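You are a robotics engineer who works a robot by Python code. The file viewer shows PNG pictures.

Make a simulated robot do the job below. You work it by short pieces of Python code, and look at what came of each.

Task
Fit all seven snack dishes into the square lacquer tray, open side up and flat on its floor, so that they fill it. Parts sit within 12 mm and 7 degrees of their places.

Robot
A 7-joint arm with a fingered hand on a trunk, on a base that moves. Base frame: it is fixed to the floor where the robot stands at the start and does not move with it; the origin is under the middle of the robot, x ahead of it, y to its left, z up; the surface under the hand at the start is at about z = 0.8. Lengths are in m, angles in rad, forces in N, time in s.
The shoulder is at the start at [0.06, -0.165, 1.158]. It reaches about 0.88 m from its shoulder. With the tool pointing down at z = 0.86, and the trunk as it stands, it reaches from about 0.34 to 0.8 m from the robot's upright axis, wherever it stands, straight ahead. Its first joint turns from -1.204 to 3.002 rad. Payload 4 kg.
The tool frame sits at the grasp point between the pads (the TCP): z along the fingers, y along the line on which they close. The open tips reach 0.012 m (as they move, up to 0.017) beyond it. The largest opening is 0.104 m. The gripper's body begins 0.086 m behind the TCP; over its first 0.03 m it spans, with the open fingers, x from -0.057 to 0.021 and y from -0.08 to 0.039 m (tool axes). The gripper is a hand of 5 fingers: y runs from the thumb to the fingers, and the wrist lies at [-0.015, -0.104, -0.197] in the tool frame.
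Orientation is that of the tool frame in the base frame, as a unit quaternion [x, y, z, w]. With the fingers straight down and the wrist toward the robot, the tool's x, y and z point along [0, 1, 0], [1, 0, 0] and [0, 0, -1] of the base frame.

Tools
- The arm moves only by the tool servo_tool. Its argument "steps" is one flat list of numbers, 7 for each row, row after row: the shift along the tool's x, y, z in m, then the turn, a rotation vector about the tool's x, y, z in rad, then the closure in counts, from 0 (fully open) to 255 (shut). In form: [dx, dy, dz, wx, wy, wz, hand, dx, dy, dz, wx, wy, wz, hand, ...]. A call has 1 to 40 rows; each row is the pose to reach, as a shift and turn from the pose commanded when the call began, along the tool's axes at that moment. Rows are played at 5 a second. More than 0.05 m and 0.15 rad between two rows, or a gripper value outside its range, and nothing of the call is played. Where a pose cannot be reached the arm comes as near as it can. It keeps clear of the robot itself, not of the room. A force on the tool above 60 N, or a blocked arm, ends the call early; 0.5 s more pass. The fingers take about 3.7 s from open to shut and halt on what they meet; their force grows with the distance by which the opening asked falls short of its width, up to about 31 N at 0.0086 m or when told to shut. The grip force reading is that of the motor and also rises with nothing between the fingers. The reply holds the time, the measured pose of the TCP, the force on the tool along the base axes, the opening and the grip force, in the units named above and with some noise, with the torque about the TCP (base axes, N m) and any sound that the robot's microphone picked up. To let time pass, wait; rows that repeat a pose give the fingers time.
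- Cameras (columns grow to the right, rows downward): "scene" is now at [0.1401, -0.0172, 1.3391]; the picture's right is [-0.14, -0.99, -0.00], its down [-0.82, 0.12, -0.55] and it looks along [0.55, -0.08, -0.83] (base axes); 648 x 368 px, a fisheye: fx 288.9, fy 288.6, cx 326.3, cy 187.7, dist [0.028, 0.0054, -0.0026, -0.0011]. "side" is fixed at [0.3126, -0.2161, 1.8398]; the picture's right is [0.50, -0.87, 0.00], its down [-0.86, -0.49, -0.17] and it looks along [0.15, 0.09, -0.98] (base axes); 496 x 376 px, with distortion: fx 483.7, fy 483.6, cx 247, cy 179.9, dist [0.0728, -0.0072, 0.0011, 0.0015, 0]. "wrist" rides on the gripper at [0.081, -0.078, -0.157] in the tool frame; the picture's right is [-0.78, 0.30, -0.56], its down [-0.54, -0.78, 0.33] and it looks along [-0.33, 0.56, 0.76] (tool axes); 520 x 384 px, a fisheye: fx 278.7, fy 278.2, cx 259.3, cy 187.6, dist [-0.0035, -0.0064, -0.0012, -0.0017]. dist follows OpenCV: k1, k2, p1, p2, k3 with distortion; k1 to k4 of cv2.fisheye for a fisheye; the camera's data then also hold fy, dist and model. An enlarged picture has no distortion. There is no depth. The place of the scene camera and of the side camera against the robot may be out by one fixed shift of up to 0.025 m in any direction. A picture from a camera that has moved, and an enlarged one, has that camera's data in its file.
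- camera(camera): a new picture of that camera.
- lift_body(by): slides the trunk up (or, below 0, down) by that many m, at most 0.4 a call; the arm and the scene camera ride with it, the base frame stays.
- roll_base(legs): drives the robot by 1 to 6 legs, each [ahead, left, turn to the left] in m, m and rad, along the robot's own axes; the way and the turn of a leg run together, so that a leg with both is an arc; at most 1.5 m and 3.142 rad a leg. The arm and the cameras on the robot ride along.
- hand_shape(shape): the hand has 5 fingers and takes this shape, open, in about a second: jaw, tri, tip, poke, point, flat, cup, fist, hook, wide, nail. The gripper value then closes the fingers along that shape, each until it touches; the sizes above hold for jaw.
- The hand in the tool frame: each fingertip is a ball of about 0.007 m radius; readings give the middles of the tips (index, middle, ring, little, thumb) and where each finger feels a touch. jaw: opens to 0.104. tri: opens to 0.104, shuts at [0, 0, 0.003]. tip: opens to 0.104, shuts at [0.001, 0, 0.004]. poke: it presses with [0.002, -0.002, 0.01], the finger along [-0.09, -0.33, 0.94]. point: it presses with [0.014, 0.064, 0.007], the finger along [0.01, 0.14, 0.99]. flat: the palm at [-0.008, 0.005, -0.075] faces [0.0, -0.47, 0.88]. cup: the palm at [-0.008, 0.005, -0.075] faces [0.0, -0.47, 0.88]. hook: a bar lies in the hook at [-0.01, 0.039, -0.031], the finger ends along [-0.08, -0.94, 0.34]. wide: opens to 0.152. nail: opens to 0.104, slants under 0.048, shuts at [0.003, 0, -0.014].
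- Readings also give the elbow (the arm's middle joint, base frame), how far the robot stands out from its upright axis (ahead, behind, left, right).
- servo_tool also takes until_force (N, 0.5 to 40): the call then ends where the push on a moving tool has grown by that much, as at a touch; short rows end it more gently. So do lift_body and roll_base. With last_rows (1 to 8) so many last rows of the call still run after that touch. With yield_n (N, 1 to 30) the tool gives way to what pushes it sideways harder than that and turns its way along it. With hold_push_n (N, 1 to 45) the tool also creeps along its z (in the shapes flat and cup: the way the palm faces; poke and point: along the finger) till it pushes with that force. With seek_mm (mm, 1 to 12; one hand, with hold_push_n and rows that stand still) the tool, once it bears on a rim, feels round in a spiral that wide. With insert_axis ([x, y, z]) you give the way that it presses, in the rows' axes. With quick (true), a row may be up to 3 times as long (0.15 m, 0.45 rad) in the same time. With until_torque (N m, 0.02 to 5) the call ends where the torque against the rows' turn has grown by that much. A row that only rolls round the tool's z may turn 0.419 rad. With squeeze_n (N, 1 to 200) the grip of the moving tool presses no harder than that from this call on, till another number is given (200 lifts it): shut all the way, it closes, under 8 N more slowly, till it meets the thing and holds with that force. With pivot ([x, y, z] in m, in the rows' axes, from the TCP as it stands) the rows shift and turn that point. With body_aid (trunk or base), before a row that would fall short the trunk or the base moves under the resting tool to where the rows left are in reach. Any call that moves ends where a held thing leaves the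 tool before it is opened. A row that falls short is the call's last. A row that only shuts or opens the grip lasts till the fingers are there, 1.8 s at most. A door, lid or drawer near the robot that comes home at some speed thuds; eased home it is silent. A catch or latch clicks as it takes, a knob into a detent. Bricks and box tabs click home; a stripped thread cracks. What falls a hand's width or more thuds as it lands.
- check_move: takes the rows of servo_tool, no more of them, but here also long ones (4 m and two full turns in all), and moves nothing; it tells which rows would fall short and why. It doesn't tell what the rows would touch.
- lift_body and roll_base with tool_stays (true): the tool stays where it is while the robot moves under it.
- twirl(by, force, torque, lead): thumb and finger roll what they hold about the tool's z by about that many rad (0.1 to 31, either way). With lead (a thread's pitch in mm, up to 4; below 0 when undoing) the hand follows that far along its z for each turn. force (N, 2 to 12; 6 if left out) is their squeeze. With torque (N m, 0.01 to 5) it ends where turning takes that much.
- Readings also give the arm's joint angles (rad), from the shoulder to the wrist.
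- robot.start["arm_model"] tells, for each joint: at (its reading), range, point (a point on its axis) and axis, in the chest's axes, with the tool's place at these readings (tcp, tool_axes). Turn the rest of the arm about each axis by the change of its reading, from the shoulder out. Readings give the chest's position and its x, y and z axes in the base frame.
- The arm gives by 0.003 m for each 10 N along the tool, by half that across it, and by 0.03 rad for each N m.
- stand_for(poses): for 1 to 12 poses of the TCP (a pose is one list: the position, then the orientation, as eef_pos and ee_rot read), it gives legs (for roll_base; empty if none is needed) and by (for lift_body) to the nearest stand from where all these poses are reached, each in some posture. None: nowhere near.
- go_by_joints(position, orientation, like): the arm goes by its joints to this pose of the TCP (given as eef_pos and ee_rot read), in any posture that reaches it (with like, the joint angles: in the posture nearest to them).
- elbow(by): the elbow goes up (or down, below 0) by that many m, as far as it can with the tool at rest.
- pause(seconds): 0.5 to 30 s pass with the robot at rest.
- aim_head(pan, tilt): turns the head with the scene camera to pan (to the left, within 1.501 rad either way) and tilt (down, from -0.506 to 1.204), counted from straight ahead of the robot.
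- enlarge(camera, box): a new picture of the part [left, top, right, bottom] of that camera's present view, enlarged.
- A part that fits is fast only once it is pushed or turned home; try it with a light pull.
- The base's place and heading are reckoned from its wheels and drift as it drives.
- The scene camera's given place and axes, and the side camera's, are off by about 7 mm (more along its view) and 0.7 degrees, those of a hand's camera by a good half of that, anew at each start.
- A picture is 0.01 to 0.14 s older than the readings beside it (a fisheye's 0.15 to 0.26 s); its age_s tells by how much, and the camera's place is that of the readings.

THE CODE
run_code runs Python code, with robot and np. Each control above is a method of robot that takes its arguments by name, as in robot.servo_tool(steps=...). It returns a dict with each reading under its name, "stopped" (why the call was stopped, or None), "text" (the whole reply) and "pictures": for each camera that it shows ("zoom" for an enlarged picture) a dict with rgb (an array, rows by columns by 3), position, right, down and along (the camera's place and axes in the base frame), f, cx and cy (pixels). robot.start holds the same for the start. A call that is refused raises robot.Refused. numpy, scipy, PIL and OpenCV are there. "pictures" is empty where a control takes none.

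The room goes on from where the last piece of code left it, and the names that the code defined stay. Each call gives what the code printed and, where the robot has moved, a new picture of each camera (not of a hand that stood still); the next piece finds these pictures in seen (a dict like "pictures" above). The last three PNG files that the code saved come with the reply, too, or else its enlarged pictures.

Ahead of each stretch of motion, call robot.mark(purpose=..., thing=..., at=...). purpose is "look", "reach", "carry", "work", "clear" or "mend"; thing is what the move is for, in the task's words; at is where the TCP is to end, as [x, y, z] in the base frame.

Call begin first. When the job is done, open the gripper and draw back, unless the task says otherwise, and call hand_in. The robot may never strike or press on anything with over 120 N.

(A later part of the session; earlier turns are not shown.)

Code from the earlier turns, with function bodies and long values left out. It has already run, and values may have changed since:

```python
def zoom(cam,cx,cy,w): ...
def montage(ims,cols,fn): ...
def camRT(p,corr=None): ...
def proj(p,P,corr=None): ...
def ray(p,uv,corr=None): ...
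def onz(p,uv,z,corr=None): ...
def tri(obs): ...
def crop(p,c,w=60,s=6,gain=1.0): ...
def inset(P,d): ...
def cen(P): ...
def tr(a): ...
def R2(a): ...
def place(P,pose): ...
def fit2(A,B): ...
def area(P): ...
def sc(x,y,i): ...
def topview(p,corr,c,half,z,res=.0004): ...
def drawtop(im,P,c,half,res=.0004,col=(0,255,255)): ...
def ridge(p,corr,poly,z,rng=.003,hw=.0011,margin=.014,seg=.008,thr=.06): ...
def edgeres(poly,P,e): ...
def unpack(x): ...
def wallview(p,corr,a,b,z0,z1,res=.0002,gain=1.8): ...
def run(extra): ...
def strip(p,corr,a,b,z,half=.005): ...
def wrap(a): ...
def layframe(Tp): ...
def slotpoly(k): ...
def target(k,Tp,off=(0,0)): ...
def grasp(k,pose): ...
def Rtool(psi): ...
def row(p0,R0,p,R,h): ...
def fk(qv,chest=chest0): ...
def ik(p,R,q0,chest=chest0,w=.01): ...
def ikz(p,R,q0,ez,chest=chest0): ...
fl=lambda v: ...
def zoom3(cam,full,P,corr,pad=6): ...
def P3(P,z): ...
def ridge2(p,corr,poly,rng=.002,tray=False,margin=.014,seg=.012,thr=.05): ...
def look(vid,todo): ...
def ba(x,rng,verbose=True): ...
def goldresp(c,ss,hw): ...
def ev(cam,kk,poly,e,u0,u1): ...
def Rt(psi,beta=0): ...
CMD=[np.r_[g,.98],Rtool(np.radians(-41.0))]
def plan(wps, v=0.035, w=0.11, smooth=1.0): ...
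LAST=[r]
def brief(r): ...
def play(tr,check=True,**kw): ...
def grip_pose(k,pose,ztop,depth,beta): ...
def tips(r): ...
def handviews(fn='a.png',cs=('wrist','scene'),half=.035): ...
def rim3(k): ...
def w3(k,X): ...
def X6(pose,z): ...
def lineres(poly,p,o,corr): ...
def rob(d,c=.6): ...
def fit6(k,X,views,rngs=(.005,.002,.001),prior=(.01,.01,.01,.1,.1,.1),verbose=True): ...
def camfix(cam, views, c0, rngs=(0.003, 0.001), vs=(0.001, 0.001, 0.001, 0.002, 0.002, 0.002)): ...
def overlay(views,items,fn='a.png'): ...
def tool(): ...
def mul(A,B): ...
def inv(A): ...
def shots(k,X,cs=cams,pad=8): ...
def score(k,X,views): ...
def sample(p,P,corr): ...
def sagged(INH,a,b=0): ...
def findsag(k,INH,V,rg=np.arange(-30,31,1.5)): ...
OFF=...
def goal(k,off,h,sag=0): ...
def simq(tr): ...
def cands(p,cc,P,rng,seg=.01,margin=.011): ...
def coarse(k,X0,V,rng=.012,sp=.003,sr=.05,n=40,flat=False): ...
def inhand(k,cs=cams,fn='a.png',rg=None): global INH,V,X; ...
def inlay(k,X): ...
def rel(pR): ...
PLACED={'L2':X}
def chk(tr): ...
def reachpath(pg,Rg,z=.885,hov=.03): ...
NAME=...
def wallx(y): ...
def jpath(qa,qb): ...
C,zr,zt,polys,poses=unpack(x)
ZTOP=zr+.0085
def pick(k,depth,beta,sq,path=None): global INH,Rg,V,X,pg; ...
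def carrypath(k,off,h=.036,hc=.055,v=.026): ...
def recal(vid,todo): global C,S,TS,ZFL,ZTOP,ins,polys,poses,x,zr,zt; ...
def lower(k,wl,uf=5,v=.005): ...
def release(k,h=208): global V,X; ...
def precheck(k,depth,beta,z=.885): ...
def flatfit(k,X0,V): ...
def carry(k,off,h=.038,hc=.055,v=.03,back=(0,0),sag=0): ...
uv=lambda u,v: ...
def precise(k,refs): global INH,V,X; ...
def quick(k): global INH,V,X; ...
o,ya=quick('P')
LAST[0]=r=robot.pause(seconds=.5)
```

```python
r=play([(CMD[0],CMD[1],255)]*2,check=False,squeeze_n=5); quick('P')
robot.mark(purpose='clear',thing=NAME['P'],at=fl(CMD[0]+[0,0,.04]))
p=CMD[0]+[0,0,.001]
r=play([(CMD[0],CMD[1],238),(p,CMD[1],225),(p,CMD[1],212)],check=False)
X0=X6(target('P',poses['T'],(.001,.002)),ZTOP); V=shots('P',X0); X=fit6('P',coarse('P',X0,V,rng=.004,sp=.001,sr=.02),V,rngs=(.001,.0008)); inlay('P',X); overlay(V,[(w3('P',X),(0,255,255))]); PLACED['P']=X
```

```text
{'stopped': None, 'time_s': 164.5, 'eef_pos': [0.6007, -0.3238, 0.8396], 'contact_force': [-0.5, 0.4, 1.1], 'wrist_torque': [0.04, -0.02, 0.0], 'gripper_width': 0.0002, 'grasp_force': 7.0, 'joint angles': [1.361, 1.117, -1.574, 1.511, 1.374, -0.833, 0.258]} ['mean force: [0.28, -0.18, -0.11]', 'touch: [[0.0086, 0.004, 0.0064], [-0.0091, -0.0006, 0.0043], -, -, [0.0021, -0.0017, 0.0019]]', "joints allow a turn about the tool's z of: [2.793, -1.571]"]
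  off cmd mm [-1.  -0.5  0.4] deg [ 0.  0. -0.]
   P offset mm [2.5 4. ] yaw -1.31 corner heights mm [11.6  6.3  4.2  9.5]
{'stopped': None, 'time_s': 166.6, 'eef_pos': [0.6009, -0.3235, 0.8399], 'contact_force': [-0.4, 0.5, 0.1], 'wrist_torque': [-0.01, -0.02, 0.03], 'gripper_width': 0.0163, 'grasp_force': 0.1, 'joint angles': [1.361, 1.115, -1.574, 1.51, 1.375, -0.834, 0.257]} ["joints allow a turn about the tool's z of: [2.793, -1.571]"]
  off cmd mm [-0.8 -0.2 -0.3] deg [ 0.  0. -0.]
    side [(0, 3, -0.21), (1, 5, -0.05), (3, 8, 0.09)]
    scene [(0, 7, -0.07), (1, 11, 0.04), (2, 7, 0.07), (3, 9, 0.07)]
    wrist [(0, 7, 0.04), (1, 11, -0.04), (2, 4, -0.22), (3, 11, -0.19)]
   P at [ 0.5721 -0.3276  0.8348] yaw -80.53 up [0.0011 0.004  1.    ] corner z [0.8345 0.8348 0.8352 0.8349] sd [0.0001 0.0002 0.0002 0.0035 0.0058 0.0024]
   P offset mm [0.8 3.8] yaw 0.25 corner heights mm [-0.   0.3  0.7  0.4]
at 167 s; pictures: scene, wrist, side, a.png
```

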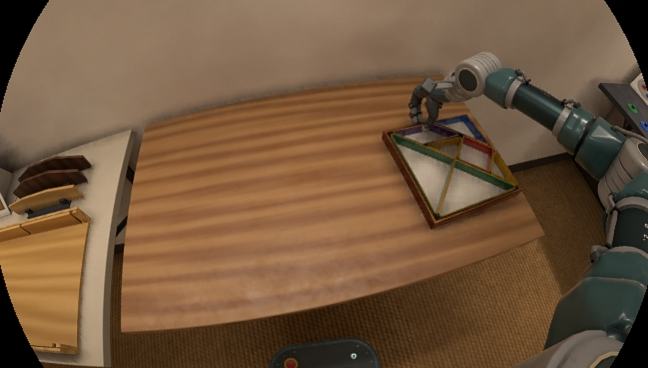

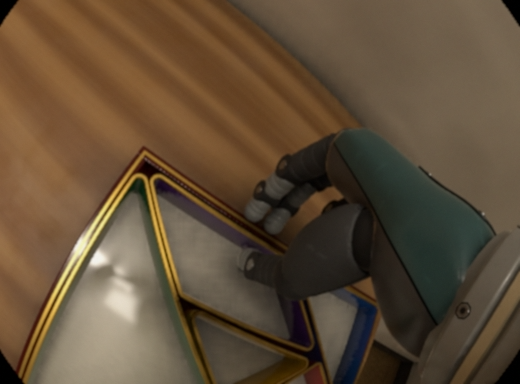

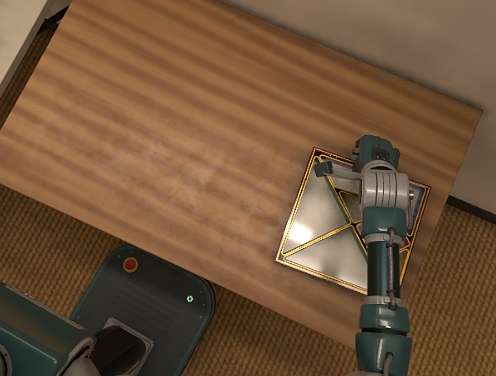

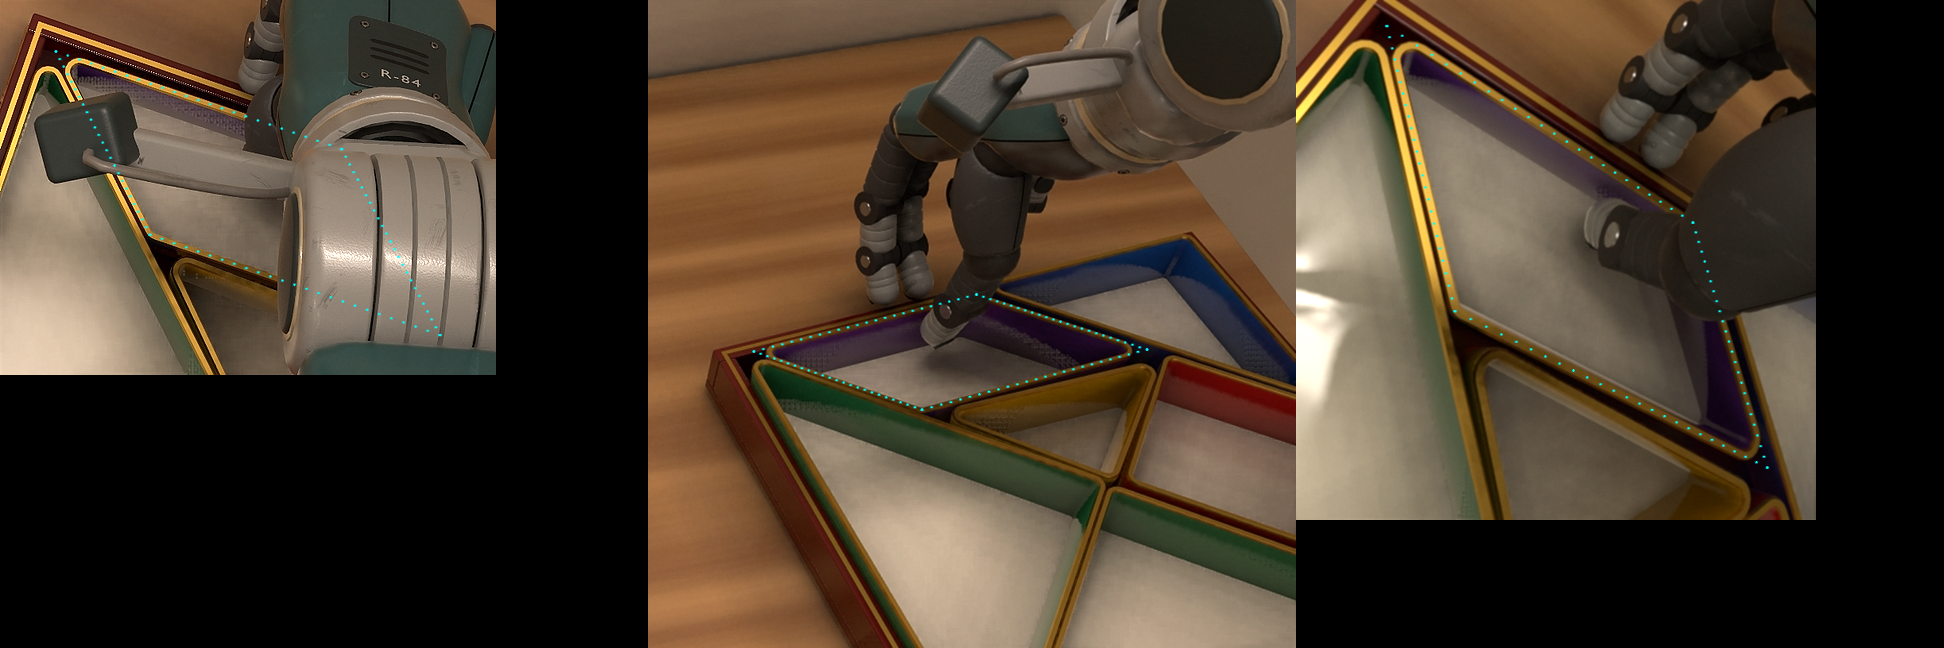

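```python
pe=np.array([.48,-.30,1.0]); robot.mark(purpose='clear',thing='lacquer tray with the seven snack dishes',at=fl(pe))
r=play(plan([(CMD[0]+[0,0,.045],CMD[1],212,.018),(pe,Rt(np.radians(8)),0,.03)]),squeeze_n=200)
for k in PLACED:
    Vk=shots(k,PLACED[k]); Xk=fit6(k,PLACED[k],Vk,rngs=(.0012,.0008),verbose=False); inlay(k,Xk); PLACED[k]=Xk
Xt=X6(poses['T'],zt); Vt=shots('T',Xt,pad=14); Xt2=fit6('T',Xt,Vt,rngs=(.0012,.0008)); print('tray shift mm',(Xt2[0]-Xt[0])*1000)
montage([np.clip(p['rgb']*1.3,0,255).astype(np.uint8) for p,_ in Vt],3,'a.png')
```

```text
{'stopped': None, 'time_s': 171.2, 'eef_pos': [0.4785, -0.3017, 0.9998], 'contact_force': [0.9, 0.0, -0.3], 'wrist_torque': [-0.03, 0.02, 0.02], 'gripper_width': 0.0974, 'grasp_force': 0.0, 'joint angles': [1.548, 1.478, -1.379, 2.121, 1.33, -1.152, 0.55]} ["joints allow a turn about the tool's z of: [2.443, -3.316]"]
  off cmd mm [-1.5 -1.7 -0.2] deg [ 0.09 -0.08  0.28]
   L2 offset mm [1.8 1.7] yaw 0.07 corner heights mm [0.1 0.6 0.2]
   L1 offset mm [3.9 1.5] yaw -0.04 corner heights mm [0.5 0.2 0.5]
   S2 offset mm [-1.7  2.9] yaw -0.11 corner heights mm [-1.8 -0.2 -0.8]
   M offset mm [ 2.  -1.2] yaw 0.07 corner heights mm [-0.2 -0.1 -0.7]
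   SQ offset mm [-2.1  3.3] yaw 0.28 corner heights mm [-0.4 -0.2  0.4  0.2]
   S1 offset mm [-0.6  5. ] yaw -1.67 corner heights mm [0.  0.6 0.5]
   P offset mm [0.7 3.9] yaw 0.39 corner heights mm [-0.  -0.3 -0.1  0.1]
    side [(0, 13, 0.1), (2, 18, -0.0), (3, 16, -0.18)]
    scene [(0, 18, -0.01), (1, 18, -0.02), (2, 7, 0.15), (3, 10, -0.03)]
    wrist [(0, 12, -0.1), (1, 18, -0.04), (2, 2, -0.17), (3, 14, 0.12)]
   T at [ 0.4915 -0.3716  0.8263] yaw -170.81 up [0.0019 0.0008 1.    ] corner z [0.826  0.8265 0.8266 0.8261] sd [0.0001 0.0001 0.0001 0.001  0.0012 0.0007]
tray shift mm [-0.2967  0.2787  0.5825]
at 179 s; pictures: scene, wrist, side, a.png
```

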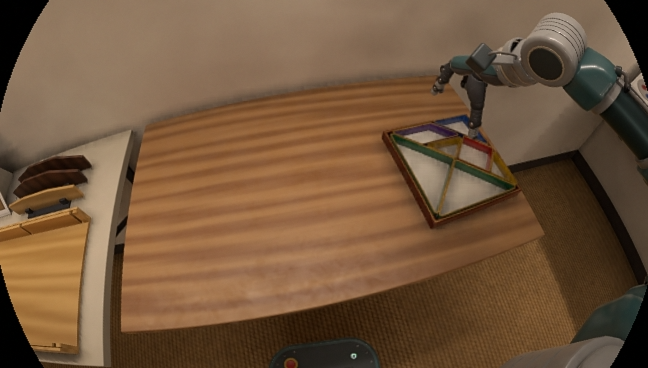

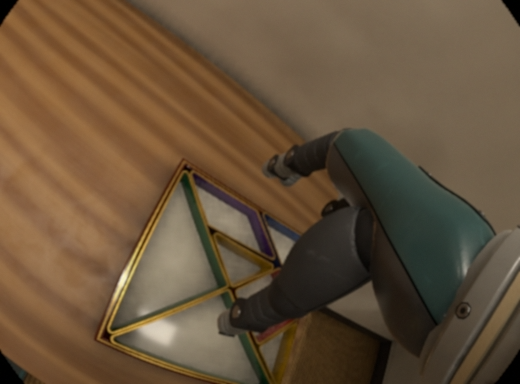

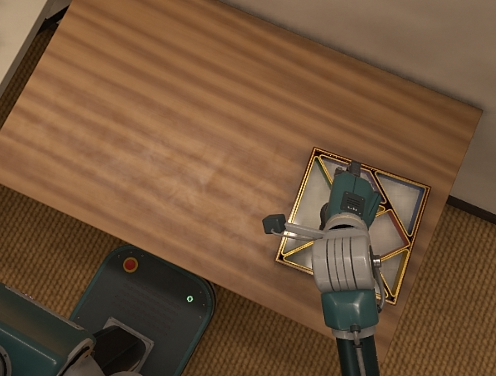

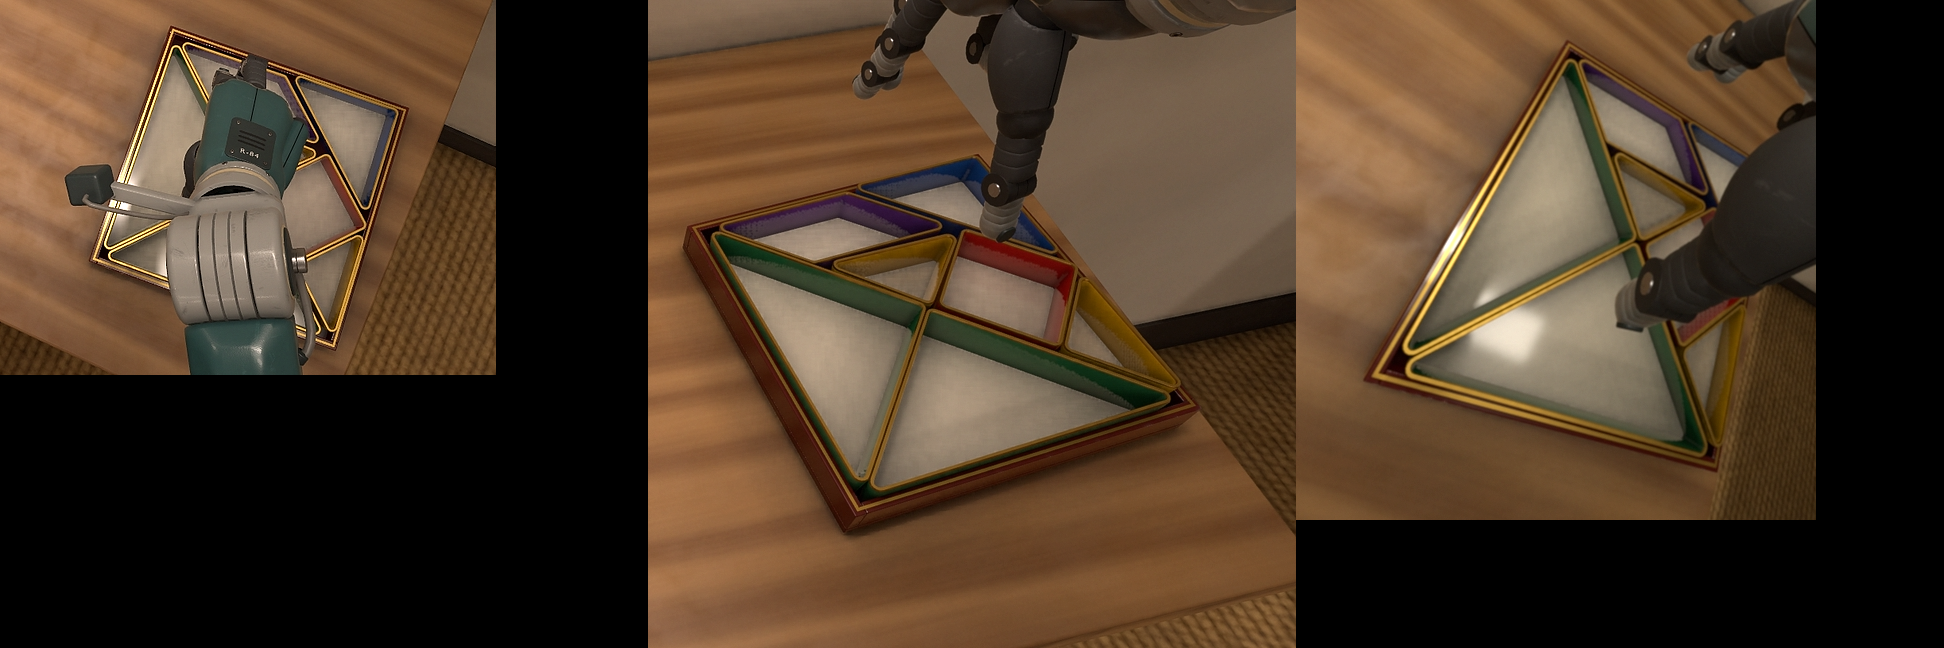

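Request:
hand_in()

```text
Handed in.
```

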